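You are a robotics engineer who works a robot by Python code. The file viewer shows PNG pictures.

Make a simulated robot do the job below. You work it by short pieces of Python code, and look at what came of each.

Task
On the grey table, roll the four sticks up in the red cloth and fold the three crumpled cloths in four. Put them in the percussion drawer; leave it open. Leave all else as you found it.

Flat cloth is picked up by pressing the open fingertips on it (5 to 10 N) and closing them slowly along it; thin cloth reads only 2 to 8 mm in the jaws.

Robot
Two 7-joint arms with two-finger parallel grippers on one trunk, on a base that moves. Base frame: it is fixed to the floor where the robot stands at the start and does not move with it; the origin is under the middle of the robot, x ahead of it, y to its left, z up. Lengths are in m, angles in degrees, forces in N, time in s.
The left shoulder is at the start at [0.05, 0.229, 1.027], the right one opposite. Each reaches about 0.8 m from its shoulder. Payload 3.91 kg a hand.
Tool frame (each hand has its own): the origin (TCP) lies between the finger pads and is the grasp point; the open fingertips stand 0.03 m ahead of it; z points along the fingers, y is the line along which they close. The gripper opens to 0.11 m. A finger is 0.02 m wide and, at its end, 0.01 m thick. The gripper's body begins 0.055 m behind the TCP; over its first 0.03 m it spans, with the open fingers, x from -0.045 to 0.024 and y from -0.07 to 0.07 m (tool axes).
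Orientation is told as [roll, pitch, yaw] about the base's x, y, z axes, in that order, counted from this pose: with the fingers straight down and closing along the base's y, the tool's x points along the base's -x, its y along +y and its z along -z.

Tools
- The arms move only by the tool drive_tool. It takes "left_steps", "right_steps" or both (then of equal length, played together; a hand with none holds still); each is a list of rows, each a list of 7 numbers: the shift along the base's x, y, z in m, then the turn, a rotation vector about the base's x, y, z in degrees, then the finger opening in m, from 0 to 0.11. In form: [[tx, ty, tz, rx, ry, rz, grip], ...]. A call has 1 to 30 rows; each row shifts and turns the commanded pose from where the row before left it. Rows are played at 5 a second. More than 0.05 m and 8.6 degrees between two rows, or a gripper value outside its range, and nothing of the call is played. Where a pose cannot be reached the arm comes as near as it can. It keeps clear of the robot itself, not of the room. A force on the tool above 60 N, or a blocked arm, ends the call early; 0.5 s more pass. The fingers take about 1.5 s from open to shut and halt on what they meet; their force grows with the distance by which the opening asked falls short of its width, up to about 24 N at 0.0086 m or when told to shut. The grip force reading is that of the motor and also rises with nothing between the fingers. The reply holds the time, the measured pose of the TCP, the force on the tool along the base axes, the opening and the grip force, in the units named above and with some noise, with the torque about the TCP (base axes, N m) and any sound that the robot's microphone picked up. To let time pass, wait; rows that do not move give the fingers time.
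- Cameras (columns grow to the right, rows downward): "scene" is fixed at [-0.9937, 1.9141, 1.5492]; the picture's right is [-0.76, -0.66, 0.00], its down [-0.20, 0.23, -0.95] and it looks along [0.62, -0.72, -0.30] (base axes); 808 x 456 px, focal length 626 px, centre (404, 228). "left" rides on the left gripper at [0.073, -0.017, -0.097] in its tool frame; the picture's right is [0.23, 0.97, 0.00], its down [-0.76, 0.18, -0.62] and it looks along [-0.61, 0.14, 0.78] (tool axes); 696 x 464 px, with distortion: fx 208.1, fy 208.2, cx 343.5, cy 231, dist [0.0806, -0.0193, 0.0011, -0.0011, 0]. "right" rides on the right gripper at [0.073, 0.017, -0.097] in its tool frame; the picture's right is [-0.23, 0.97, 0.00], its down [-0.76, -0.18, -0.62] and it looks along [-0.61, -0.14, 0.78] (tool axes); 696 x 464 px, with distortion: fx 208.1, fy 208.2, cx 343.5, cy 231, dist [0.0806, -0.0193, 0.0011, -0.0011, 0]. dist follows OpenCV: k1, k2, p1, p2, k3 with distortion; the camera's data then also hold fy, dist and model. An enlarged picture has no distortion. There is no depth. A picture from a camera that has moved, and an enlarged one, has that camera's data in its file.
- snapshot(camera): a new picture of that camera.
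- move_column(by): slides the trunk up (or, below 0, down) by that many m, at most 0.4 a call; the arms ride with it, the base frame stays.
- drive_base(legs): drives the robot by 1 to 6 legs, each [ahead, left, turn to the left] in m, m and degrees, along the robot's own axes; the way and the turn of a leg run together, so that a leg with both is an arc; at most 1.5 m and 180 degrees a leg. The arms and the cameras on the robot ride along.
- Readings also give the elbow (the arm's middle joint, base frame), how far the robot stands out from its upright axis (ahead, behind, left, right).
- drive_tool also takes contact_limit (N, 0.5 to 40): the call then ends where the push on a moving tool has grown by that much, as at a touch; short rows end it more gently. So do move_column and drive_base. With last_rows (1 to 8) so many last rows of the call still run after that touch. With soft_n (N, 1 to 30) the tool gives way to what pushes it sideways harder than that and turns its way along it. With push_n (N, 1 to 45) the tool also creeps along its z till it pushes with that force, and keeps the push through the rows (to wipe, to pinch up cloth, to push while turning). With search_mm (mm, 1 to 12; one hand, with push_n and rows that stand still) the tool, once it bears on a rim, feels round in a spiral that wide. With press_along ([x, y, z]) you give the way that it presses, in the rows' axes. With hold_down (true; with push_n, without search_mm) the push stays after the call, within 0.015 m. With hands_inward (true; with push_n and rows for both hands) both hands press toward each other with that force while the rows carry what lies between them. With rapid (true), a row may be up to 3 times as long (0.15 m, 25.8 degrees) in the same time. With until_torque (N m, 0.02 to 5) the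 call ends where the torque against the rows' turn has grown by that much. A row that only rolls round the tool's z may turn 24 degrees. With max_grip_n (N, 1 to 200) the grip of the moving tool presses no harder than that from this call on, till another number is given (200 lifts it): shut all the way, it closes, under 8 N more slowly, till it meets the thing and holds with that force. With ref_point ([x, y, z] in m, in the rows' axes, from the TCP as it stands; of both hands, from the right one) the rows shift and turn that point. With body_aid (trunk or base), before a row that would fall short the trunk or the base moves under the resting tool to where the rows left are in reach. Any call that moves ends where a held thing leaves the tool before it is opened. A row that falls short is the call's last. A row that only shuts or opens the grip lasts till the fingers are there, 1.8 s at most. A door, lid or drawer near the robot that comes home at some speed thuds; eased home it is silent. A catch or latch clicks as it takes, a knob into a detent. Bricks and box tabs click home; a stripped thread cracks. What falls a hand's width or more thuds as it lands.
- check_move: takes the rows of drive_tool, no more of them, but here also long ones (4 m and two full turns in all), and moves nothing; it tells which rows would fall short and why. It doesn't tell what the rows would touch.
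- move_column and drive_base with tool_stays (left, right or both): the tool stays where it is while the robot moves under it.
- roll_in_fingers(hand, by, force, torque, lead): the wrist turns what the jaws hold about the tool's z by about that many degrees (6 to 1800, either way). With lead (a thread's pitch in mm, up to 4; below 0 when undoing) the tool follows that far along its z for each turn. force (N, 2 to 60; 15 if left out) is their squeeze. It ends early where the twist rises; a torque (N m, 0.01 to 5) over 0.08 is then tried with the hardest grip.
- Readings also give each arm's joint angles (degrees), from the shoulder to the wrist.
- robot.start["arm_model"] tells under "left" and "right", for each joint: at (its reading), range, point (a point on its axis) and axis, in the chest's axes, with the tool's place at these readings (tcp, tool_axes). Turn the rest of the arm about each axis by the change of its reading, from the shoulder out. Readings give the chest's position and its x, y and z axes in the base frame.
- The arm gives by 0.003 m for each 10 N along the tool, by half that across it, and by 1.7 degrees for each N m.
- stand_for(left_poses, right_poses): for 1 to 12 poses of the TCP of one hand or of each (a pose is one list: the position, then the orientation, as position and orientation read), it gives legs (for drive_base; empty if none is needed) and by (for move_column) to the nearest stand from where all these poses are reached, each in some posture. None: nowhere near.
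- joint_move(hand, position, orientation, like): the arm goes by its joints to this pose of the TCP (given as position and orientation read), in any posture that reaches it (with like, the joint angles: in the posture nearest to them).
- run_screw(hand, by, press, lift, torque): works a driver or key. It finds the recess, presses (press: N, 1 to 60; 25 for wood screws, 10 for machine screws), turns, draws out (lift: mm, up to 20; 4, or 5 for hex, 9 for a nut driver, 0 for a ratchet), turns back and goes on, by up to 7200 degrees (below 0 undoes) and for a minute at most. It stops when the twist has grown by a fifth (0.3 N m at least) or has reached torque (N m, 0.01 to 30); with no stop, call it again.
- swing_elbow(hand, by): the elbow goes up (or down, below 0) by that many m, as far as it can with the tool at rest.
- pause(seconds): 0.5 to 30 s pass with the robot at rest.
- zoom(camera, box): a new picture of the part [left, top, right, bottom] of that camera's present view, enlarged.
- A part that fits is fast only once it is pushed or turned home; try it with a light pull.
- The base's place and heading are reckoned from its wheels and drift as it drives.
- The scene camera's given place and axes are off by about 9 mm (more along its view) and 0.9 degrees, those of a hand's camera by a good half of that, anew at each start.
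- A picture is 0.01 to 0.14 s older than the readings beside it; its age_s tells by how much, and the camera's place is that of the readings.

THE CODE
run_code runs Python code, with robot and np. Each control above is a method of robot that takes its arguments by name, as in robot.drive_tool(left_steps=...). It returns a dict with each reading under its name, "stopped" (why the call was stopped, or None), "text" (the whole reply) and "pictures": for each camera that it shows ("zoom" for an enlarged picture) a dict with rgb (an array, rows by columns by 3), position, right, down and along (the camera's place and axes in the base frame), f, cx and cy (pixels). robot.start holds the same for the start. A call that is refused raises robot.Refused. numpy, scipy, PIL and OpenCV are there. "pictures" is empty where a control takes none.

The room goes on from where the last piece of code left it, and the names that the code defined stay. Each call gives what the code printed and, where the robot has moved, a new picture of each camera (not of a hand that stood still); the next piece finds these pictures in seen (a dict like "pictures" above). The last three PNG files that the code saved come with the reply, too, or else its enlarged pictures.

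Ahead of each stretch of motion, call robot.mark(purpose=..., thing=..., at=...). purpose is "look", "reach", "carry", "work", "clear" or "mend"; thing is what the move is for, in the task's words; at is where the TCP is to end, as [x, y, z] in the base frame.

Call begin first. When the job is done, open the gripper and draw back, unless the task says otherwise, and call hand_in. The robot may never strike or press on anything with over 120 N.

Request:
begin()

```text
The code runs in /workdir/runs/start0.
time: 0.0
left_position: [0.3928, 0.2236, 0.7605]
left_orientation: [0.4, 0.1, 0.3]
left_contact_force: [0.0, 0.0, 0.0]
left_moment: [0.0, 0.0, 0.0]
left_finger_gap: 0.11
left_finger_force: 0.0
left_joint angles: [60.3, 54.4, -69.4, 117.3, 73.0, -94.4, 59.6]
left_elbow: [0.2229, 0.47, 0.936]
right_position: [0.3912, -0.1345, 0.8466]
right_orientation: [-0.3, 0.3, 0.2]
right_contact_force: [0.0, 0.0, 0.0]
right_moment: [0.0, 0.0, 0.0]
right_finger_gap: 0.11
right_finger_force: 0.0
right_joint angles: [90.5, 41.3, -88.6, 116.4, -88.7, 91.7, -105.0]
right_elbow: [0.2958, -0.418, 1.029]
trunk travel left (down, up): [-0.247, 0.256]
robot x, y, heading: [-0.0029, -0.0022, 0.0]
stands out: [0.44, 0.3, 0.54, 0.48]
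chest position: [-0.0, -0.0001, 1.0266]
chest axes: [[1.0, 0.0, 0.0], [0.0, 1.0, 0.0], [0.0, 0.0, 1.0]]
at 0 s; pictures: scene, right, left
```

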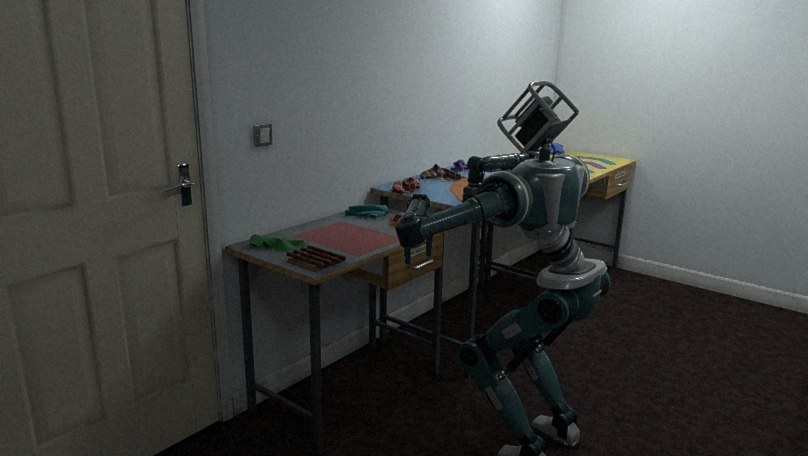

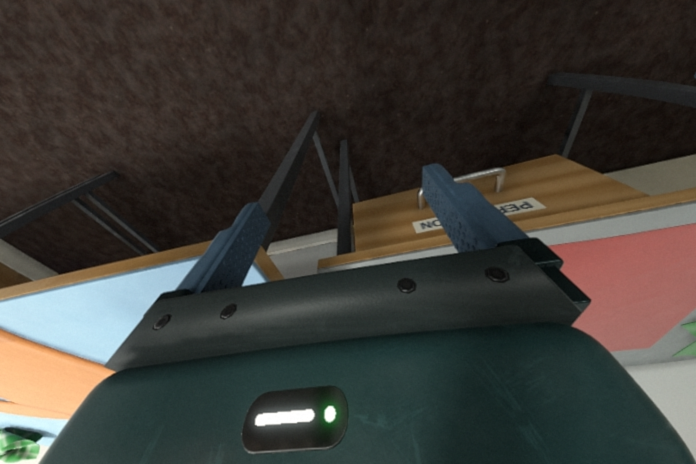

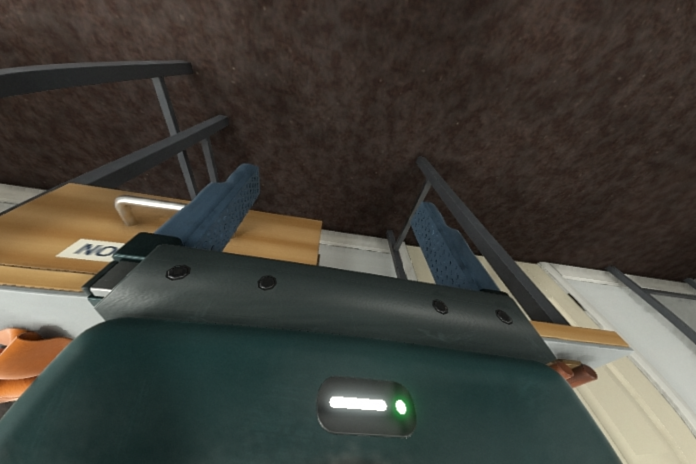

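```python
from PIL import Image
import cv2, json
print(robot.start.keys())
for k,v in robot.start['pictures'].items():
    print(k, {a:b for a,b in v.items() if a!='rgb'})
print(json.dumps(robot.start['arm_model']))
z1=robot.zoom(camera='scene', box=[215,180,455,315])
z2=robot.zoom(camera='scene', box=[230,215,365,291])
z3=robot.zoom(camera='scene', box=[325,190,460,300])
for i,z in enumerate([z1,z2,z3]):
    print({a:b for a,b in z['pictures']['zoom'].items() if a!='rgb'}, z['pictures']['zoom']['rgb'].shape)
```

```text
dict_keys(['stopped', 'text', 'time', 'left_position', 'left_orientation', 'left_contact_force', 'left_moment', 'left_finger_gap', 'left_finger_force', 'left_joint angles', 'left_elbow', 'right_position', 'right_orientation', 'right_contact_force', 'right_moment', 'right_finger_gap', 'right_finger_force', 'right_joint angles', 'right_elbow', 'trunk travel left (down, up)', 'robot x, y, heading', 'stands out', 'chest position', 'chest axes', 'pictures', 'arm_model'])
scene {'position': array([-0.9937,  1.9141,  1.5492]), 'right': array([-0.7553, -0.6554,  0.    ]), 'down': array([-0.1994,  0.2298, -0.9526]), 'along': array([ 0.6243, -0.7195, -0.3042]), 'f': 626.4, 'cx': 404.0, 'cy': 228.0, 'age_s': 0.084}
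right {'position': array([ 0.3186, -0.1171,  0.9441]), 'right': array([ 0.2238,  0.9746, -0.0064]), 'down': array([ 0.7669, -0.172 ,  0.6183]), 'along': array([ 0.6015, -0.1434, -0.7859]), 'f': 208.1, 'cx': 343.5, 'cy': 231.0, 'fy': 208.2, 'dist': array([ 0.0806, -0.0193,  0.0011, -0.0011,  0.    ]), 'model': 'radial', 'age_s': 0.026}
left {'position': array([0.3211, 0.2061, 0.8582]), 'right': array([-0.2329,  0.9725,  0.0079]), 'down': array([0.7623, 0.1776, 0.6225]), 'along': array([ 0.604 ,  0.151 , -0.7826]), 'f': 208.1, 'cx': 343.5, 'cy': 231.0, 'fy': 208.2, 'dist': array([ 0.0806, -0.0193,  0.0011, -0.0011,  0.    ]), 'model': 'radial', 'age_s': 0.032}
{"left": {"at": [60.31, 54.39, -69.42, 117.35, 72.99, -94.36, 59.59], "range": [[-66.0, 170.0], [-23.0, 147.0], [-147.0, 147.0], [2.0, 144.0], [-164.0, 164.0], [-115.0, 115.0], [-172.0, 172.0]], "point": [[0.05, 0.1646, 0.0], [0.05, 0.229, 0.0], [0.097, 0.3046, -0.0268], [0.2235, 0.4701, -0.0908], [0.2891, 0.3972, -0.09], [0.3931, 0.2223, -0.076], [0.393, 0.2227, -0.131]], "axis": [[0.0, -1.0, 0.0], [0.4954, 0.0, 0.8687], [-0.5058, -0.813, 0.2884], [-0.2155, -0.2047, -0.9548], [-0.5097, 0.8576, -0.0688], [-0.8596, -0.511, -0.0028], [0.0013, -0.0077, 1.0]], "slides": [false, false, false, false, false, false, false], "tcp": [0.3928, 0.2237, -0.266], "tool_axes": [[-1.0, -0.0057, 0.0012], [-0.0057, 1.0, 0.0077], [-0.0013, 0.0077, -1.0]]}, "right": {"at": [90.45, 41.25, -88.65, 116.39, -88.7, 91.67, -105.03], "range": [[-66.0, 170.0], [-23.0, 147.0], [-147.0, 147.0], [2.0, 144.0], [-164.0, 164.0], [-115.0, 115.0], [-172.0, 172.0]], "point": [[0.05, -0.1646, 0.0], [0.05, -0.229, 0.0], [0.1199, -0.2903, 0.0005], [0.2962, -0.4184, 0.0024], [0.3401, -0.3307, 0.005], [0.3924, -0.1336, 0.0097], [0.3921, -0.1339, -0.0453]], "axis":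 [[0.0, -1.0, 0.0], [0.0079, 0.0, -1.0], [0.7518, -0.6594, 0.0059], [-0.0234, -0.0178, 0.9996], [0.2561, 0.9664, 0.0232], [-0.9666, 0.2561, 0.0046], [-0.006, -0.0046, -1.0]], "slides": [false, false, false, false, false, false, false], "tcp": [0.3913, -0.1345, -0.1803], "tool_axes": [[-1.0, -0.0033, 0.006], [-0.0034, 1.0, -0.0046], [-0.006, -0.0046, -1.0]]}}
{'position': array([-0.9937,  1.9141,  1.5492]), 'right': array([-0.7553, -0.6554,  0.    ]), 'down': array([-0.1994,  0.2298, -0.9526]), 'along': array([ 0.6243, -0.7195, -0.3042]), 'f': 2109.0, 'cx': 636.3, 'cy': 162.3, 'age_s': 0.084} (456, 808, 3)
{'position': array([-0.9937,  1.9141,  1.5492]), 'right': array([-0.7553, -0.6554,  0.    ]), 'down': array([-0.1994,  0.2298, -0.9526]), 'along': array([ 0.6243, -0.7195, -0.3042]), 'f': 3749.3, 'cx': 1041.4, 'cy': 78.4, 'age_s': 0.084} (456, 808, 3)
{'position': array([-0.9937,  1.9141,  1.5492]), 'right': array([-0.7553, -0.6554,  0.    ]), 'down': array([-0.1994,  0.2298, -0.9526]), 'along': array([ 0.6243, -0.7195, -0.3042]), 'f': 2596.8, 'cx': 451.7, 'cy': 157.5, 'age_s': 0.084} (456, 808, 3)
at 0 s; pictures: 002_zoom.png, 003_zoom.png, 004_zoom.png
```

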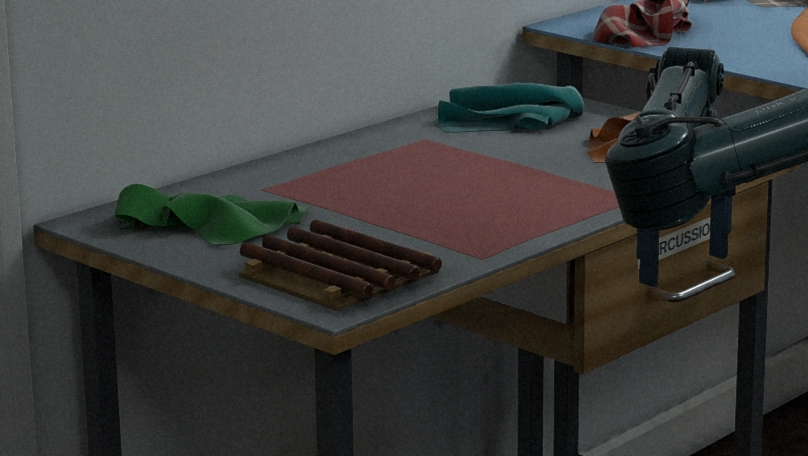

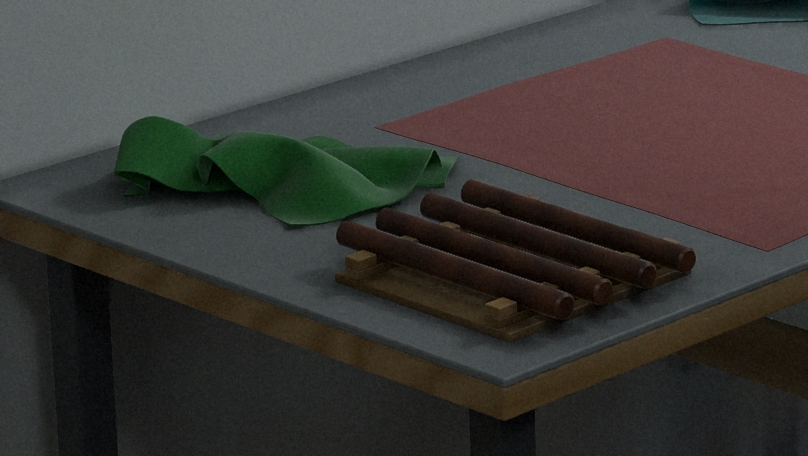

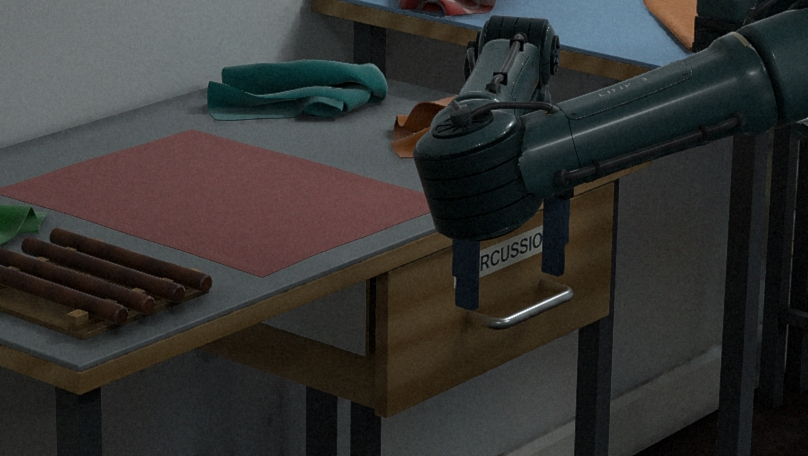

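```python
import os
def cam(p): return {k:v for k,v in p.items() if k!='rgb'}
def ray(p,u,v):
    if 'dist' in p and p.get('dist') is not None:
        K=np.array([[p['f'],0,p['cx']],[0,p.get('fy',p['f']),p['cy']],[0,0,1]])
        xy=cv2.undistortPointsIter(np.array([[[u,v]]],float),K,np.array(p['dist'],float),None,None,(cv2.TERM_CRITERIA_COUNT|cv2.TERM_CRITERIA_EPS,100,1e-9))[0,0]
    else:
        xy=[(u-p['cx'])/p['f'],(v-p['cy'])/p['f']]
    d=np.array(p['along'])+xy[0]*np.array(p['right'])+xy[1]*np.array(p['down'])
    return np.array(p['position'],float), d/np.linalg.norm(d)
def onz(p,u,v,z):
    o,d=ray(p,u,v); return o+d*(z-o[2])/d[2]
def onplane(p,u,v,ax,val):
    o,d=ray(p,u,v); return o+d*(val-o[ax])/d[ax]
def tri(*obs):
    A=np.zeros((3,3));b=np.zeros(3);rs=[]
    for p,u,v in obs:
        o,d=ray(p,u,v);M=np.eye(3)-np.outer(d,d);A+=M;b+=M@o;rs.append((o,M))
    X=np.linalg.solve(A,b)
    return X,[round(float(np.linalg.norm(M@(X-o))),4) for o,M in rs]
def proj(p,X):
    X=np.atleast_2d(np.array(X,float))-np.array(p['position'])
    c=np.stack([X@np.array(p['right']),X@np.array(p['down']),X@np.array(p['along'])],1)
    x=c[:,0]/c[:,2];y=c[:,1]/c[:,2]
    if p.get('dist') is not None:
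        k1,k2,p1,p2,k3=p['dist'];r2=x*x+y*y;g=1+k1*r2+k2*r2**2+k3*r2**3
        x,y=x*g+2*p1*x*y+p2*(r2+2*x*x), y*g+p1*(r2+2*y*y)+2*p2*x*y
    return np.stack([p['cx']+p['f']*x,p['cy']+p.get('fy',p['f'])*y],1)
np.set_printoptions(precision=4,suppress=True,linewidth=160)
Z1,Z2,Z3=[z['pictures']['zoom'] for z in (z1,z2,z3)]
S0,L0,R0=[robot.start['pictures'][k] for k in ('scene','left','right')]
print('table corner FL top', tri((Z2,506,384),(L0,631,347)))
print('drawer bottom left', tri((Z3,387,416),(L0,322,221),(R0,556,155)))
print('drawer bottom right', tri((Z3,609,314),(L0,71,183),(R0,353,203)))
print('drawer L,R only', tri((L0,322,221),(R0,556,155)), tri((L0,71,183),(R0,353,203)))
z4=robot.zoom(camera='scene', box=[365,130,645,288])
z5=robot.zoom(camera='right', box=[300,120,696,384])
z6=robot.zoom(camera='left', box=[0,150,360,420])
```

```text
table corner FL top (array([0.5212, 0.6268, 0.7349]), [0.0056, 0.0056])
drawer bottom left (array([0.5442, 0.2232, 0.5529]), [0.011, 0.0015, 0.0098])
drawer bottom right (array([ 0.562 , -0.1484,  0.5476]), [0.0102, 0.0018, 0.0105])
drawer L,R only (array([0.54  , 0.2212, 0.55  ]), [0.0044, 0.0044]) (array([ 0.5581, -0.1512,  0.5455]), [0.0055, 0.0055])
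at 0 s; pictures: 005_zoom.png, 006_zoom.png, 007_zoom.png
```

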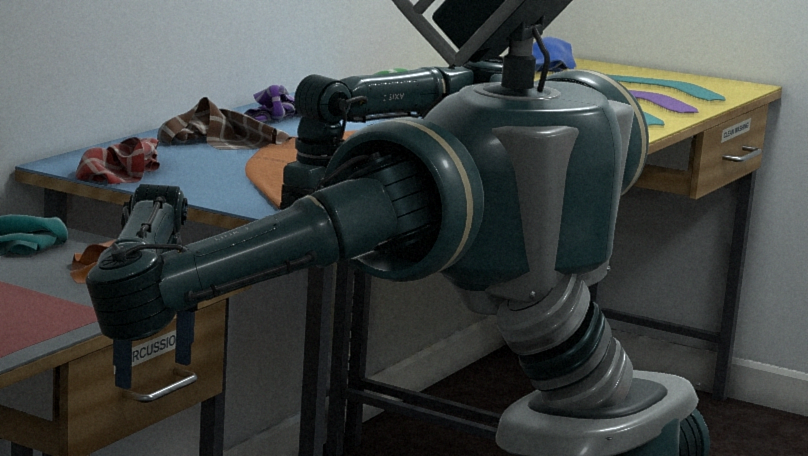

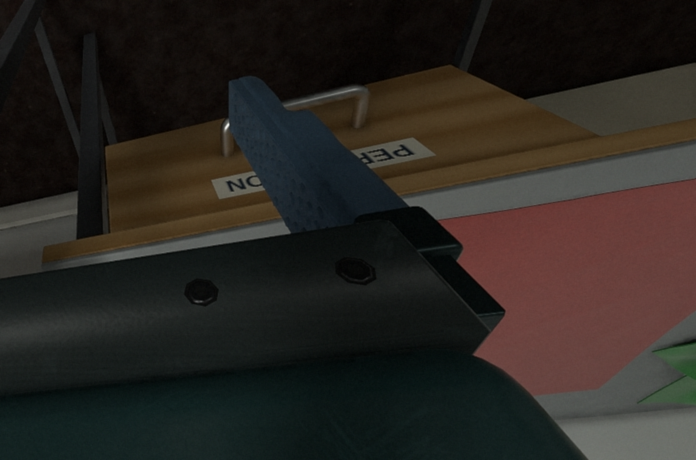

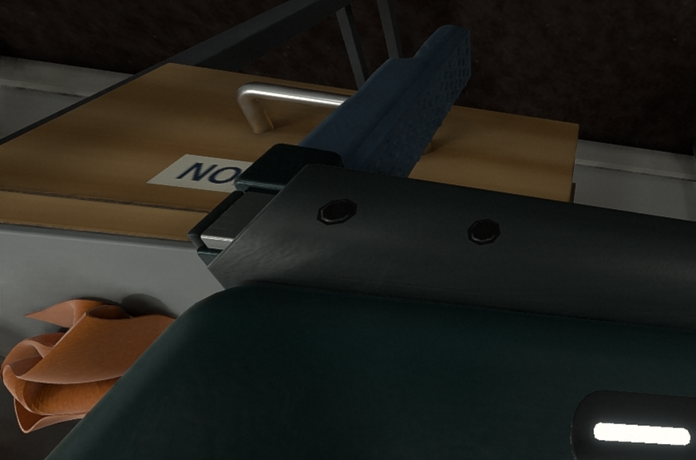

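```python
Z5=z5['pictures']['zoom'];Z6=z6['pictures']['zoom'];Z4=z4['pictures']['zoom']
for zt in (0.735,0.745):
  print('z',zt)
  for n,(p,u,v) in dict(FL=(Z1,335,334),BL=(Z1,34,225),red_FL=(Z1,481,259),red_BL=(Z1,262,190),red_BR=(Z1,424,139),red_FR=(Z1,620,205),
     green1=(Z2,125,196),green2=(Z2,290,224),green3=(Z2,458,157),teal1=(Z3,209,120),teal2=(Z3,385,98),teal3=(Z3,340,116),orange=(Z3,400,158),
     rackFL=(Z2,511,339),rackBL=(Z2,335,279),FR_r=(Z5,42,264),edge_r=(Z5,695,146),redr=(Z5,600,387),redr2=(Z5,695,181),redr3=(Z5,445,219),FL_l=(L0,631,347),edge_l=(Z6,0,226),or1=(Z6,27,318),or2=(Z6,25,430)).items():
    print(n,onz(p,u,v,zt))
print('red BL',tri((Z1,262,190),(Z5,600,387)))
print('handle', tri((Z3,570,290),(Z5,226,124),(Z6,243,92)), tri((Z3,497,325),(Z5,364,90)))
```

```text
z 0.735
FL [0.5333 0.6192 0.735 ]
BL [1.0486 0.6274 0.735 ]
red_FL [0.5762 0.3677 0.735 ]
red_BL [0.9491 0.3712 0.735 ]
red_BR [0.954  0.0952 0.735 ]
red_FR [0.5822 0.1276 0.735 ]
green1 [0.9625 0.5686 0.735 ]
green2 [0.8388 0.5319 0.735 ]
green3 [0.859  0.3752 0.735 ]
teal1 [0.9624 0.0595 0.735 ]
teal2 [ 0.8755 -0.1272  0.735 ]
teal3 [ 0.8658 -0.044   0.735 ]
orange [0.7164 0.0245 0.735 ]
rackFL [0.583  0.5715 0.735 ]
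rackBL [0.7392 0.576  0.735 ]
FR_r [ 0.5411 -0.2096  0.735 ]
edge_r [0.5243 0.2302 0.735 ]
redr [0.8876 0.3641 0.735 ]
redr2 [0.5571 0.2506 0.735 ]
redr3 [0.5584 0.0977 0.735 ]
FL_l [0.5107 0.6102 0.735 ]
edge_l [ 0.5414 -0.0648  0.735 ]
or1 [ 0.6535 -0.1212  0.735 ]
or2 [ 0.9507 -0.3027  0.735 ]
z 0.745
FL [0.5146 0.6351 0.745 ]
BL [1.0235 0.6432 0.745 ]
red_FL [0.557  0.3867 0.745 ]
red_BL [0.9253 0.3902 0.745 ]
red_BR [0.9301 0.1175 0.745 ]
red_FR [0.5628 0.1496 0.745 ]
green1 [0.9385 0.5851 0.745 ]
green2 [0.8163 0.5488 0.745 ]
green3 [0.8362 0.3941 0.745 ]
teal1 [0.9383 0.0823 0.745 ]
teal2 [ 0.8526 -0.1021  0.745 ]
teal3 [ 0.843 -0.02   0.745]
orange [0.6954 0.0477 0.745 ]
rackFL [0.5636 0.588  0.745 ]
rackBL [0.718  0.5924 0.745 ]
FR_r [ 0.5305 -0.2051  0.745 ]
edge_r [0.5144 0.2136 0.745 ]
redr [0.8604 0.3411 0.745 ]
redr2 [0.5457 0.233  0.745 ]
redr3 [0.5469 0.0874 0.745 ]
FL_l [0.4953 0.5774 0.745 ]
edge_l [ 0.5235 -0.0428  0.745 ]
or1 [ 0.6265 -0.0946  0.745 ]
or2 [ 0.8996 -0.2614  0.745 ]
red BL (array([0.9223, 0.3896, 0.7342]), [0.0112, 0.0112])
handle (array([ 0.5206, -0.0252,  0.6201]), [0.0085, 0.0087, 0.002]) (array([0.5141, 0.0989, 0.6183]), [0.0088, 0.0088])
at 0 s; pictures: none, as the robot has not moved
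```

```python
from scipy.spatial.transform import Rotation as Rot
from scipy.optimize import least_squares
AM=robot.start['arm_model']
def fk(hand,q,chest=np.array([0,0,1.0266]),full=False):
    m=AM[hand];R=np.eye(3);t=np.zeros(3);pts=[]
    for i in range(7):
        a=np.array(m['axis'][i]);a=a/np.linalg.norm(a);p=np.array(m['point'][i])
        pts.append(R@p+t+chest)
        Ri=Rot.from_rotvec(a*np.radians(q[i]-m['at'][i])).as_matrix()
        t=R@(p-Ri@p)+t;R=R@Ri
    P=R@np.array(m['tcp'])+t+chest;T=R@np.array(m['tool_axes']).T
    return (P,T,pts) if full else (P,T)
R_DOWN=np.diag([-1.,1,-1])
def ori2R(o): return Rot.from_euler('xyz',o,degrees=True).as_matrix()@R_DOWN
def R2ori(R): return Rot.from_matrix(R@R_DOWN.T).as_euler('xyz',degrees=True)
for h in ('left','right'):
    P,T,pts=fk(h,robot.start[h+'_joint angles'],full=True)
    print(P,R2ori(T),robot.start[h+'_orientation'], np.linalg.norm(pts[3]-pts[1]),np.linalg.norm(pts[5]-pts[3]),np.linalg.norm(P-pts[5]),np.linalg.norm(pts[5]-pts[1]))
    q=list(robot.start[h+'_joint angles'])
    for e in (2,10,20,40,60,144):
        q[3]=e;P,T,pts=fk(h,q,full=True);print(e,np.linalg.norm(pts[5]-pts[1]))
z7=robot.zoom(camera='scene', box=[330,220,748,456]);Z7=z7['pictures']['zoom']
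for n,(u,v,y) in dict(knee=(459,350,0.12),hipfront=(538,277,0.1),toe=(498,450,0.12),rtoe=(533,420,-0.12),chestfront=(515,195,0.1)).items():
    print(n,onplane(S0,u,v,1,y))
```

```text
[0.3929 0.224  0.7606] [0.4765 0.1031 0.3985] [0.4, 0.1, 0.3] 0.3106060207708692 0.3006460375084531 0.19000539465975183 0.3516985251623352
2 0.6105406102809187
10 0.6111101001423982
20 0.6076373517472181
40 0.5868838402689338
60 0.5483037893317863
144 0.22684139644320833
[ 0.3916 -0.1348  0.8469] [-0.2546  0.2686  0.1216] [-0.3, 0.3, 0.2] 0.3106325132745156 0.3006971399930503 0.19000531571814544 0.35553078144133043
2 0.6106256015320508
10 0.6111843115567387
20 0.6076975806453122
40 0.5869148199742942
60 0.5483045513342107
144 0.22672491244253967
knee [0.2782 0.12   0.3494]
hipfront [-0.03   0.1    0.733]
toe [ 0.079   0.12   -0.0144]
rtoe [ 0.0639 -0.12    0.0025]
chestfront [0.0783 0.1    1.0056]
at 0 s; pictures: 008_zoom.png
```

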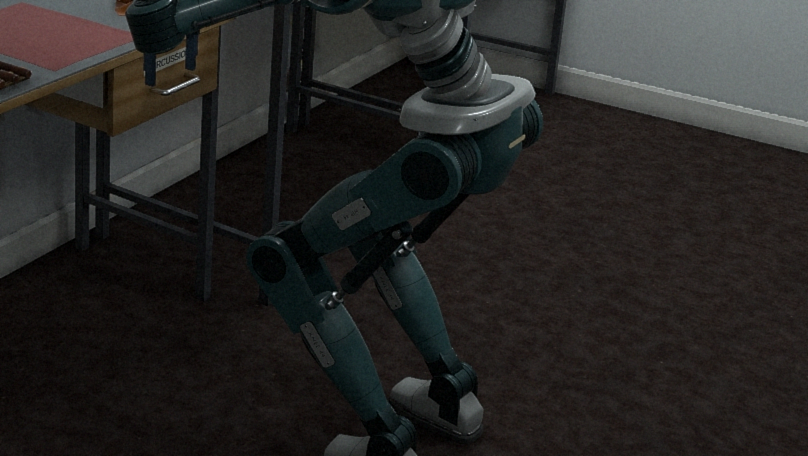

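```python
ST={}
def upd(r,show=True):
    for k,v in r.items():
        if k not in ('pictures','text'): ST[k]=v
    if show:
        s='t=%.1f stop=%s'%(r['time'],r['stopped'])
        for h in ('left','right'):
            if h+'_position' in r:
                s+='\n  %s p=%s o=%s F=%s gap=%.4f gf=%.1f q=%s'%(h[0].upper(),r[h+'_position'],r[h+'_orientation'],r[h+'_contact_force'],r[h+'_finger_gap'],r[h+'_finger_force'],np.round(r[h+'_joint angles']).astype(int).tolist())
        print(s)
    return r
upd(robot.start,False)
robot.mark(purpose='reach',thing='sticks',at=[0.70,0.47,0.91])
r=upd(robot.move_column(by=0.15))
r=upd(robot.drive_base(legs=[[0.31,0.25,0]]))
print(r['text'])
```

```text
t=2.3 stop=None
  L p=[0.3928, 0.2238, 0.9102] o=[0.4, 0.1, 0.3] F=[0.1, -0.2, 0.4] gap=0.1100 gf=0.1 q=[60, 54, -69, 117, 73, -94, 60]
  R p=[0.391, -0.1343, 0.9956] o=[-0.2, 0.4, 0.2] F=[-0.1, -0.1, 0.1] gap=0.1100 gf=0.0 q=[90, 41, -89, 116, -89, 92, -105]
t=5.2 stop=None
  L p=[0.7036, 0.473, 0.9112] o=[0.5, 0.1, 0.1] F=[0.0, -0.1, 0.2] gap=0.1100 gf=0.1 q=[60, 54, -69, 117, 73, -94, 60]
  R p=[0.701, 0.1148, 0.996] o=[-0.2, 0.3, 0.0] F=[-0.1, -0.1, 0.2] gap=0.1100 gf=0.0 q=[90, 41, -89, 116, -89, 92, -105]
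time: 5.2
left_position: [0.7036, 0.473, 0.9112]
left_orientation: [0.5, 0.1, 0.1]
left_contact_force: [0.0, -0.1, 0.2]
left_moment: [0.02, 0.0, 0.0]
left_finger_gap: 0.11
left_finger_force: 0.1
left_joint angles: [59.9, 54.3, -69.1, 117.3, 72.8, -94.5, 59.5]
left_elbow: [0.535, 0.7202, 1.0849]
right_position: [0.701, 0.1148, 0.996]
right_orientation: [-0.2, 0.3, 0.0]
right_contact_force: [-0.1, -0.1, 0.2]
right_moment: [0.01, -0.02, 0.0]
right_finger_gap: 0.11
right_finger_force: 0.0
right_joint angles: [90.3, 41.3, -88.7, 116.4, -88.9, 91.6, -105.0]
right_elbow: [0.6052, -0.169, 1.1792]
trunk travel left (down, up): [-0.398, 0.105]
robot x, y, heading: [0.3115, 0.2491, 0.0]
stands out: [0.44, 0.3, 0.54, 0.48]
chest position: [0.3103, 0.2504, 1.1775]
chest axes: [[1.0, -0.0033, 0.0002], [0.0033, 1.0, 0.0004], [-0.0002, -0.0004, 1.0]]
at 5 s; pictures: scene, right, left
```

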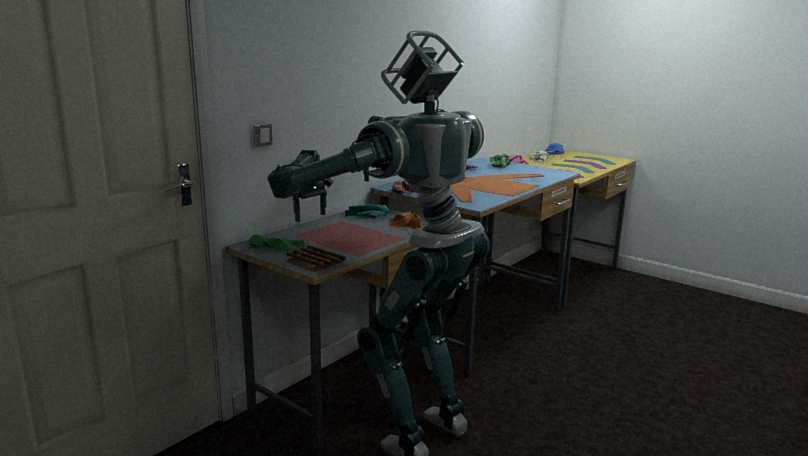

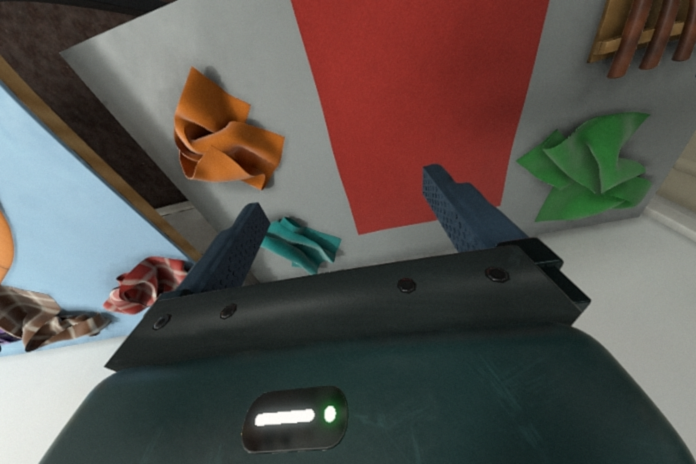

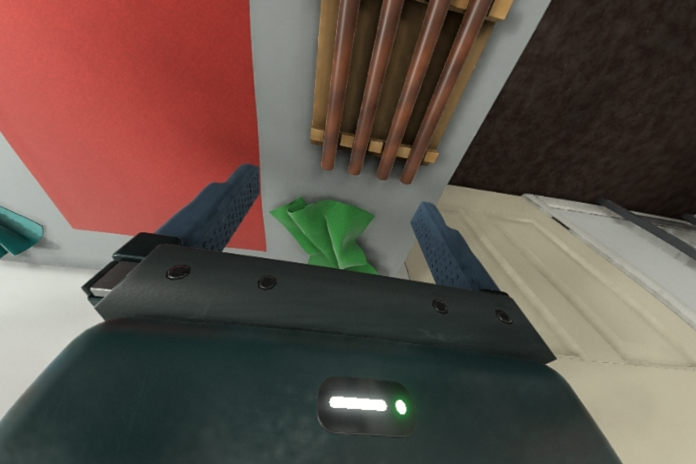

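```python
def ortho(p,xr,yr,z,res=0.001):
    xs=np.arange(xr[1],xr[0],-res);ys=np.arange(yr[1],yr[0],-res)
    X,Y=np.meshgrid(xs,ys,indexing='ij')
    P=np.stack([X.ravel(),Y.ravel(),np.full(X.size,z)],1)
    uv=proj(p,P).astype(np.float32)
    c=(P-np.array(p['position']));al=c@np.array(p['along']);rr=np.hypot(c@np.array(p['right']),c@np.array(p['down']))
    uv[(al<=0)|(rr>2.3*al)]=-10
    uv=uv.reshape(X.shape+(2,))
    im=cv2.remap(np.ascontiguousarray(p['rgb']),uv[...,0],uv[...,1],cv2.INTER_CUBIC)
    h,w=p['rgb'].shape[:2]
    m=(uv[...,0]>=0)&(uv[...,0]<=w-1)&(uv[...,1]>=0)&(uv[...,1]<=h-1)
    return im,m
def grid(im,xr,yr,res,step=0.05):
    im=im.copy();ov=im.copy()
    for x in np.arange(np.ceil(xr[0]/step)*step,xr[1],step):
        v=int(round((xr[1]-x)/res));cv2.line(ov,(0,v),(im.shape[1],v),(255,255,255),1)
    for y in np.arange(np.ceil(yr[0]/step)*step,yr[1],step):
        u=int(round((yr[1]-y)/res));cv2.line(ov,(u,0),(u,im.shape[0]),(255,255,255),1)
    im=cv2.addWeighted(im,0.8,ov,0.2,0)
    for x in np.arange(np.ceil(xr[0]/step)*step,xr[1],step):
        v=int(round((xr[1]-x)/res));cv2.putText(im,'%.2f'%x,(2,v-2),0,0.4,(255,255,0),1,cv2.LINE_AA)
    for y in np.arange(np.ceil(yr[0]/step)*step,yr[1],step):
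        u=int(round((yr[1]-y)/res));cv2.putText(im,'%.2f'%y,(u+2,12),0,0.4,(255,255,0),1,cv2.LINE_AA)
    return im
def save(im,name): Image.fromarray(im).save(name)
def gam(im,g=0.7): return (255*(im/255.)**g).astype(np.uint8)
def zoomat(camn,pts,base=None,pad=4):
    p=base if base is not None else robot.snapshot(camera=camn)['pictures'][camn]
    uv=proj(p,pts);h,w=p['rgb'].shape[:2]
    l,t=uv.min(0)-pad;r_,b=uv.max(0)+pad
    box=[int(max(0,l)),int(max(0,t)),int(min(w,r_)),int(min(h,b))]
    return robot.zoom(camera=camn,box=box)['pictures']['zoom']
def topview(camn,xr,yr,z,res=0.0006,name=None,n=2,g=0.8,step=0.05):
    p=robot.snapshot(camera=camn)['pictures'][camn]
    im,m=ortho(p,xr,yr,z,res);base=im.astype(float);zs=[]
    xs=np.linspace(xr[0],xr[1],n+1);ys=np.linspace(yr[0],yr[1],n+1)
    for i in range(n):
        for j in range(n):
            pts=[[x,y,z] for x in xs[i:i+2] for y in ys[j:j+2]]
            try: zp=zoomat(camn,pts,p)
            except Exception as e: continue
            zs.append(zp)
            i2,m2=ortho(zp,xr,yr,z,res)
            mm=m2&m
            if mm.sum()>100:
                a=i2[mm].astype(float);b=base[mm]
                k=(b.mean(0)+1)/(a.mean(0)+1)
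                i2=np.clip(i2*k,0,255).astype(np.uint8)
            im[m2]=i2[m2]
    out=grid(gam(im,g),xr,yr,res,step)
    if name: save(out,name)
    return dict(im=im,xr=xr,yr=yr,z=z,res=res,cam=p,zs=zs,out=out)
def tvp(tv,u,v): return np.array([tv['xr'][1]-v*tv['res'],tv['yr'][1]-u*tv['res'],tv['z']])
L1,R1,S1=seen['left'],seen['right'],seen['scene']
print('red BR',tri((L1,73,228),(R1,359,235),(Z1,424,139)),tri((L1,73,228),(R1,359,235)))
print('green tip',tri((L1,270,212),(R1,516,161)))
print('stick1 far end',tri((L1,327,168),(R1,616,75)))
tvR=topview('right',(0.52,1.06),(-0.25,0.65),0.735,0.0008,'tvR.png',n=3)
tvL=topview('left',(0.52,1.06),(0.05,0.65),0.735,0.0008,'tvL.png',n=3)
```

```text
red BR (array([0.9327, 0.1025, 0.7342]), [0.0021, 0.0099, 0.0114]) (array([0.9332, 0.0969, 0.7263]), [0.0035, 0.0035])
green tip (array([0.8304, 0.3869, 0.7294]), [0.0048, 0.0048])
stick1 far end (array([0.7304, 0.4602, 0.751 ]), [0.0056, 0.0056])
at 5 s; pictures: tvR.png, tvL.png
```

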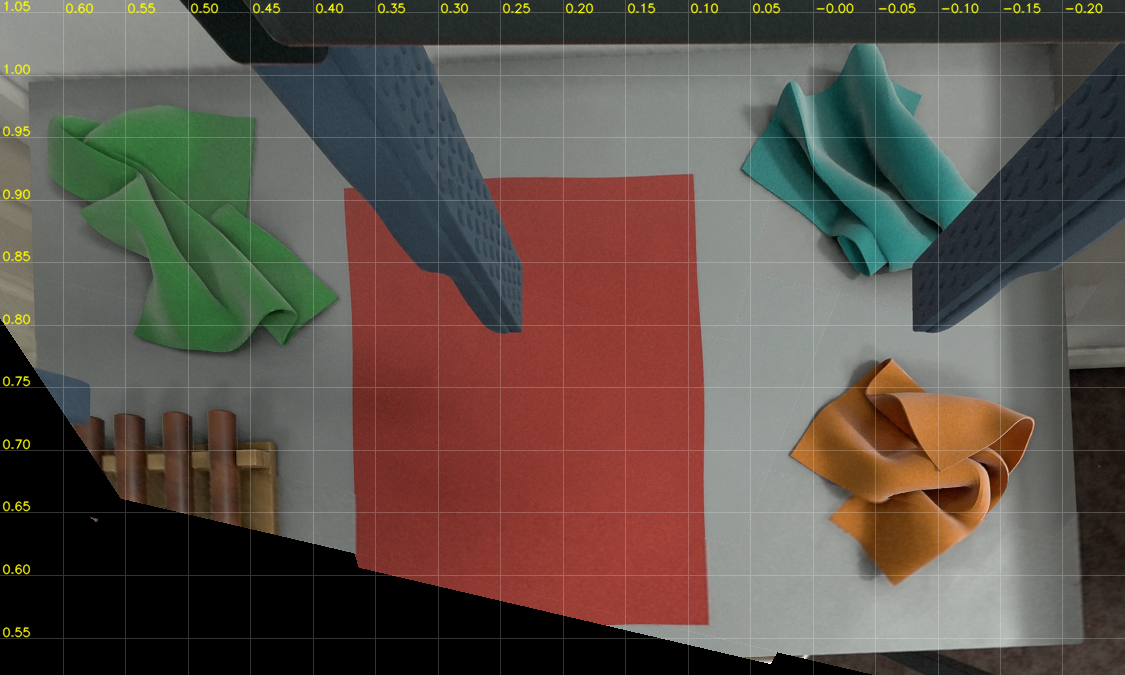

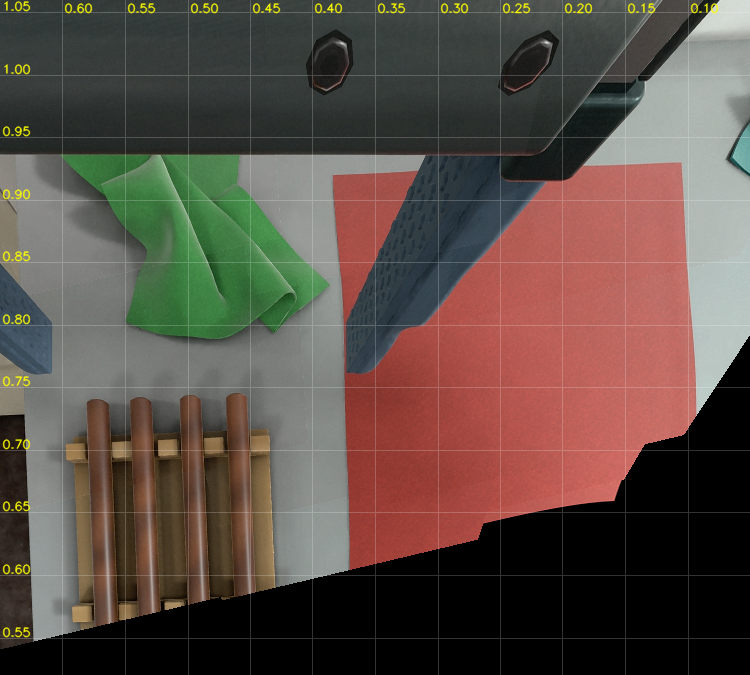

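```python
def pose(h): return np.array(ST[h+'_position'],float),ori2R(ST[h+'_orientation'])
outs=[];FZ={}
for h in ('left','right'):
    P,R=pose(h)
    for s in (-1,1):
        pts=[P+R@np.array([x,s*y,z]) for x in (-0.012,0.012) for y in (0.05,0.07) for z in (0.0,0.035)]
        zp=zoomat(h,pts,seen[h]);FZ[h,s]=zp
        im=gam(zp['rgb'].copy(),0.6)
        for x in (-0.01,0.01):
            for y in (0.055,0.065):
                for z in (0.03,0.0):
                    u,v=proj(zp,P+R@np.array([x,s*y,z]))[0];cv2.circle(im,(int(u),int(v)),3,(255,255,0) if z>0 else (255,0,0),-1)
        outs.append(im)
print([o.shape for o in outs])
save(np.vstack([np.hstack(outs[:2]),np.hstack(outs[2:])]),'fingers.png')
tvS=topview('left',(0.54,0.76),(0.42,0.62),0.755,0.0003,'tvS.png',n=2,step=0.02)
zs_=robot.zoom(camera='scene',box=[275,235,365,286])['pictures']['zoom'];save(gam(zs_['rgb'],0.6),'sc.png')
```

```text
[(460, 696, 3), (460, 696, 3), (460, 696, 3), (460, 696, 3)]
at 5 s; pictures: fingers.png, tvS.png, sc.png
```

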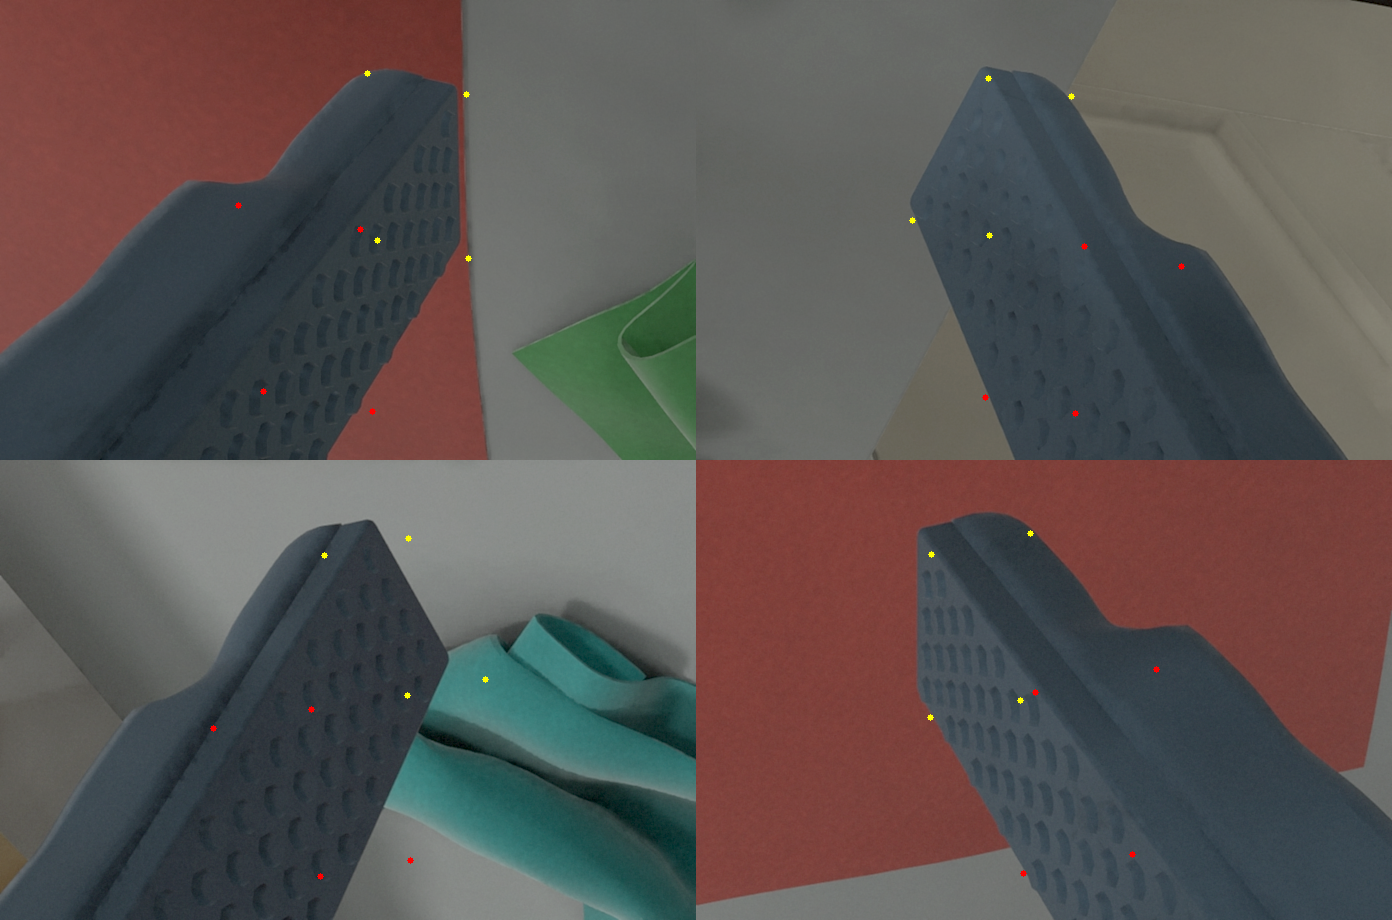

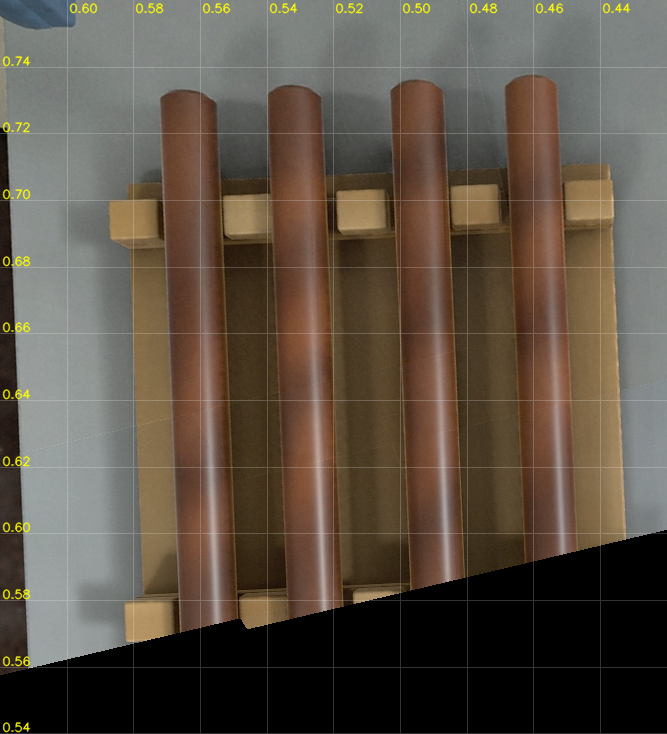

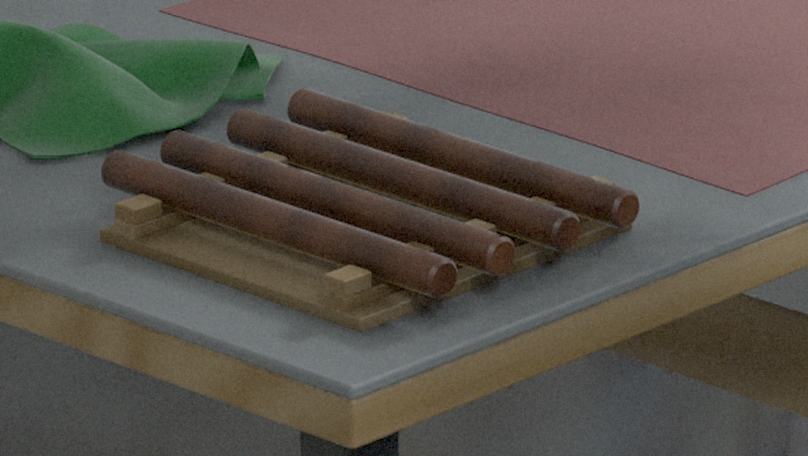

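```python
def corr(p,c):
    # c: 3 shift (camera axes), 3 rotvec (camera axes, rad)
    q=dict(p);A=np.stack([p['right'],p['down'],p['along']],1).astype(float)
    U,_,Vt=np.linalg.svd(A);A=U@Vt
    q['position']=np.array(p['position'])+A@c[:3]
    B=A@Rot.from_rotvec(c[3:6]).as_matrix()
    q['right'],q['down'],q['along']=B[:,0],B[:,1],B[:,2]
    return q
fobs={('left',-1):[(456,88),(461,243)],('left',1):[(288,67),(214,203)],('right',-1):[(373,60),(448,197)],('right',1):[(223,68),(222,233)]}
PO={h:pose(h) for h in ('left','right')}
def px(tv,u,v): return proj(tv['cam'],tvp(tv,u,v))[0]
feats={ # name: (dz, obs)
 'rBL':(0.001,[('right',tvR['cam'],px(tvR,344,188)),('left',tvL['cam'],px(tvL,333,176)),('scene',Z2,(375,127))]),
 'rBR':(0.001,[('right',tvR['cam'],px(tvR,693,174)),('left',tvL['cam'],px(tvL,681,162)),('scene',Z2,(668,38))]),
 'rFL':(0.001,[('scene',Z2,(770,251))]),
 'gt':(0.001,[('right',tvR['cam'],px(tvR,338,298)),('left',tvL['cam'],px(tvL,329,285)),('scene',Z2,(459,156))]),
 'g2':(0.001,[('right',tvR['cam'],px(tvR,134,334)),('left',tvL['cam'],px(tvL,127,322)),('scene',Z2,(287,224))]),
 'teal':(0.001,[('right',tvR['cam'],px(tvR,740,169)),('left',tvL['cam'],px(tvL,727,159)),('scene',Z3,(209,120))]),
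 'tBL':(0.0,[('right',tvR['cam'],px(tvR,28,82)),('scene',Z1,(34,225))]),
 'or':(0.001,[('right',tvR['cam'],px(tvR,789,455)),('scene',Z3,(400,158))]),
}
names=list(feats)
def resid(v):
    C={'left':v[0:6],'right':v[6:12],'scene':v[12:18]};T={'left':v[18:21],'right':v[21:24],'scene':np.zeros(3)}
    zt,w,g,tz=v[24:28];r=[]
    for (h,s),o in fobs.items():
        P,R=PO[h];p=corr(FZ[h,s],C[h])
        for sx,uv in zip((1,-1),o):
            r+=list((proj(p,P+R@np.array([sx*w,s*g,tz]))[0]-uv)/p['f']/0.002)
    for i,n in enumerate(names):
        X=np.array([v[28+2*i],v[29+2*i],zt+feats[n][0]])
        for h,p,uv in feats[n][1]:
            r+=list((proj(corr(p,C[h]),X-T[h])[0]-uv)/p['f']/(0.0007 if h=='scene' else 0.003))
    for h,s in (('left',.55),('right',.55),('scene',1)):
        r+=list(C[h][:3]/(0.005*s))+list(C[h][3:]/np.radians(0.55*s))
    r+=list(v[18:24]/0.002)+[(w-0.0097)/0.0005,(g-0.055)/0.0005,(tz-0.03)/0.001]
    return np.array(r)
v0=np.zeros(28+2*len(names));v0[24:28]=[0.73,0.01,0.055,0.03]
for i,n in enumerate(names):
    h,p,uv=feats[n][1][0];v0[28+2*i:30+2*i]=onz(p,*uv,0.73)[:2]
sol=least_squares(resid,v0);v=sol.x
print(sol.cost,np.round(sol.fun,1))
for i,h in enumerate(('left','right','scene')): print(h,v[6*i:6*i+3]*1000,np.degrees(v[6*i+3:6*i+6]))
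print(v[18:24]*1000,v[24:28]);print({n:v[28+2*i:30+2*i] for i,n in enumerate(names)})
CC={'left':v[0:6].copy(),'right':v[6:12].copy(),'scene':v[12:18].copy()};ZT=v[24]
Ls=corr(tvS['cam'],CC['left']);Ss=corr(zs_,CC['scene'])
for (u,vv),(a,b) in zip([(531,76),(415,81),(295,86),(188,90)],[(300,92),(239,112),(172,132),(113,152)]):
    print(tri((Ls,*px(tvS,u,vv)),(Ss,a,b)))
```

```text
18.782923229823187 [ 0.6 -0.8 -0.2  0.1 -0.4  0.4  0.1  0.6 -0.5 -0.1  0.7  0.7 -0.2  0.5  0.  -1.2  0.5  0.1 -0.5 -0.1 -0.2 -0.3  0.3 -0.2 -0.4 -0.2 -1.  -0.9 -0.  -0.   0.
  0.3 -0.3 -0.8 -1.   0.4 -0.6  0.3  0.6 -0.4 -0.2  1.7  0.5 -0.3  0.4  1.   2.8 -0.1  0.4  0.5  0.5 -0.3 -0.3 -0.2 -0.8 -0.5  0.5  0.5 -0.1 -0.1 -0.7  0.3
  0.8  0.4  0.9 -1.4  0.6  0.4 -0.3  0.7 -0.2  0.   0.5 -1.7 -1.2 -0.8  0.1  1.2  0.6  0.2 -0.3  0.6 -0.1]
left [ 1.2382  1.4927 -0.3514] [-0.0232 -0.2096  0.1057]
right [2.1975 1.1806 2.6043] [-0.4111  0.188   0.1272]
scene [-1.4083  3.3165 -0.8988] [ 0.0093  0.2923 -0.914 ]
[-2.3938 -1.547   0.1444  2.4192  1.174   0.3173] [0.7332 0.0096 0.0553 0.0299]
{'rBL': array([0.92  , 0.3807]), 'rBR': array([0.9305, 0.0995]), 'rFL': array([0.5542, 0.3686]), 'gt': array([0.8311, 0.3846]), 'g2': array([0.8019, 0.5483]), 'teal': array([0.9344, 0.0621]), 'tBL': array([1.0083, 0.6387]), 'or': array([0.704 , 0.0221])}
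(array([0.7344, 0.4595, 0.7598]), [0.0027, 0.0027])
(array([0.7329, 0.4938, 0.7602]), [0.0026, 0.0026])
(array([0.7319, 0.5294, 0.7607]), [0.0019, 0.0019])
(array([0.7309, 0.561 , 0.7606]), [0.0018, 0.0018])
at 5 s; pictures: none, as the robot has not moved
```

```python
def cc(h,p): return corr(p,CC[h])
# stick ends from the scene picture
for (a,b),(c,d),y in zip([(626,209),(567,232),(502,254),(442,276)],[(299,105),(237,126),(171,146),(112,167)],[0.4595,0.4938,0.5294,0.562]):
    print(onz(Ss,a,b,0.752),onz(Ss,c,d,0.752))
print('stick dia',34/Ss['f']*np.linalg.norm(np.array([0.55,0.45,0.75])-Ss['position']))
for (u,vv),(u2,v2) in zip([(531,76),(415,81),(295,86),(188,90)],[(551,545),(437,575),(313,600),(208,620)]):
    a=onz(Ls,*px(tvS,u,vv),0.753);b=onz(Ls,*px(tvS,u2,v2),0.753);d=a-b
    print(a,b,np.degrees(np.arctan2(d[1],d[0])), 'y at x=0.636:',b[1]+(0.636-b[0])*d[1]/d[0])
def ik(hand,P,R,q0,chest,wq=0.0005):
    lo,hi=np.array(AM[hand]['range']).T
    def f(q):
        p,T=fk(hand,q,chest)
        return np.r_[(p-P)*100,Rot.from_matrix(T@R.T).as_rotvec()*20,(q-q0)*wq]
    s=least_squares(f,np.clip(q0,lo+1.01,hi-1.01),bounds=(lo+1,hi-1));return s.x,np.linalg.norm(s.fun[:3])/100,np.degrees(np.linalg.norm(s.fun[3:6])/20)
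def RY(a): return Rot.from_euler('y',a,degrees=True).as_matrix()
def RX(a): return Rot.from_euler('x',a,degrees=True).as_matrix()
def RZ(a): return Rot.from_euler('z',a,degrees=True).as_matrix()
ch=np.array(ST['chest position'])
for x in (0.58,0.68,0.76,0.84):
  for th in (-50,-25,0,25,40,55):
    R=RY(th)@ori2R([0,0,-90])
    q,e,er=ik('left',np.array([x,0.295,0.775]),R,np.array([40,45,-60,95,70,-70,-40.]),ch)
    print(x,th,np.round(q),round(e,4),round(er,1))
```

```text
[0.5451 0.448  0.752 ] [0.7356 0.4559 0.752 ]
[0.5432 0.4823 0.752 ] [0.7342 0.491  0.752 ]
[0.5439 0.5167 0.752 ] [0.7349 0.5257 0.752 ]
[0.5432 0.549  0.752 ] [0.7326 0.5585 0.752 ]
stick dia 0.01379990815714892
[0.7394 0.4614 0.753 ] [0.5969 0.4558 0.753 ] 2.2301810452946826 y at x=0.636: 0.4573414187554618
[0.738  0.4966 0.753 ] [0.5879 0.4905 0.753 ] 2.3434776842378566 y at x=0.636: 0.49244259566443566
[0.7366 0.5331 0.753 ] [0.5805 0.5281 0.753 ] 1.8050000879521026 y at x=0.636: 0.529894559743989
[0.7355 0.5656 0.753 ] [0.5745 0.56   0.753 ] 1.965198930461507 y at x=0.636: 0.5621360057082905
0.58 -50 [ 19.  26. -94. 119. -33. -95.   2.] 0.0 0.0
0.58 -25 [ 26.  25. -85. 123.   3. -98.  -4.] 0.0 0.0
0.58 0 [ 36.  25. -79. 116.  40. -97.  -7.] 0.0 0.0
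0.58 25 [ 42.  22. -77. 101.  69. -97. -15.] 0.0 0.0
0.58 40 [  42.   19.  -75.   88.   82. -102.  -22.] 0.0 0.0
0.58 55 [  41.   14.  -73.   74.   91. -109.  -28.] 0.0 0.0
0.68 -50 [ 27.  25. -84. 111. -21. -85.  -3.] 0.0 0.0
0.68 -25 [ 36.  24. -79. 111.  15. -89. -11.] 0.0 0.0
0.68 0 [ 45.  22. -76.  99.  48. -91. -18.] 0.0 0.0
0.68 25 [ 49.  15. -74.  79.  73. -98. -30.] 0.0 0.0
0.68 40 [  50.    9.  -71.   62.   81. -106.  -38.] 0.0 0.0
0.68 55 [  53.    0.  -73.   39.   89. -114.  -49.] 0.0 0.0
0.76 -50 [ 33.  22. -79. 100. -13. -76.  -7.] 0.0 0.0
0.76 -25 [ 43.  21. -76.  97.  23. -81. -18.] 0.0 0.0
0.76 0 [ 52.  16. -75.  81.  53. -87. -29.] 0.0 0.0
0.76 25 [ 56.   6. -71.  53.  72. -98. -45.] 0.0 0.0
0.76 40 [  61.  -11.  -65.   14.   71. -106.  -65.] 0.0 0.0
0.76 55 [  61.  -13.  -62.    8.   71. -112.  -68.] 0.0244 6.2
0.84 -50 [ 40.  18. -76.  86.  -6. -66. -11.] 0.0 0.0
0.84 -25 [ 50.  16. -75.  79.  30. -73. -26.] 0.0 0.0
0.84 0 [ 58.   7. -74.  57.  57. -82. -43.] 0.0 0.0
0.84 25 [ 66. -14. -63.   8.  63. -91. -70.] 0.0114 3.1
0.84 40 [ 66. -12. -69.   8.  74. -98. -70.] 0.0366 9.9
0.84 55 [  66.  -11.  -83.    8.   93. -104.  -69.] 0.0622 16.4
at 5 s; pictures: none, as the robot has not moved
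```

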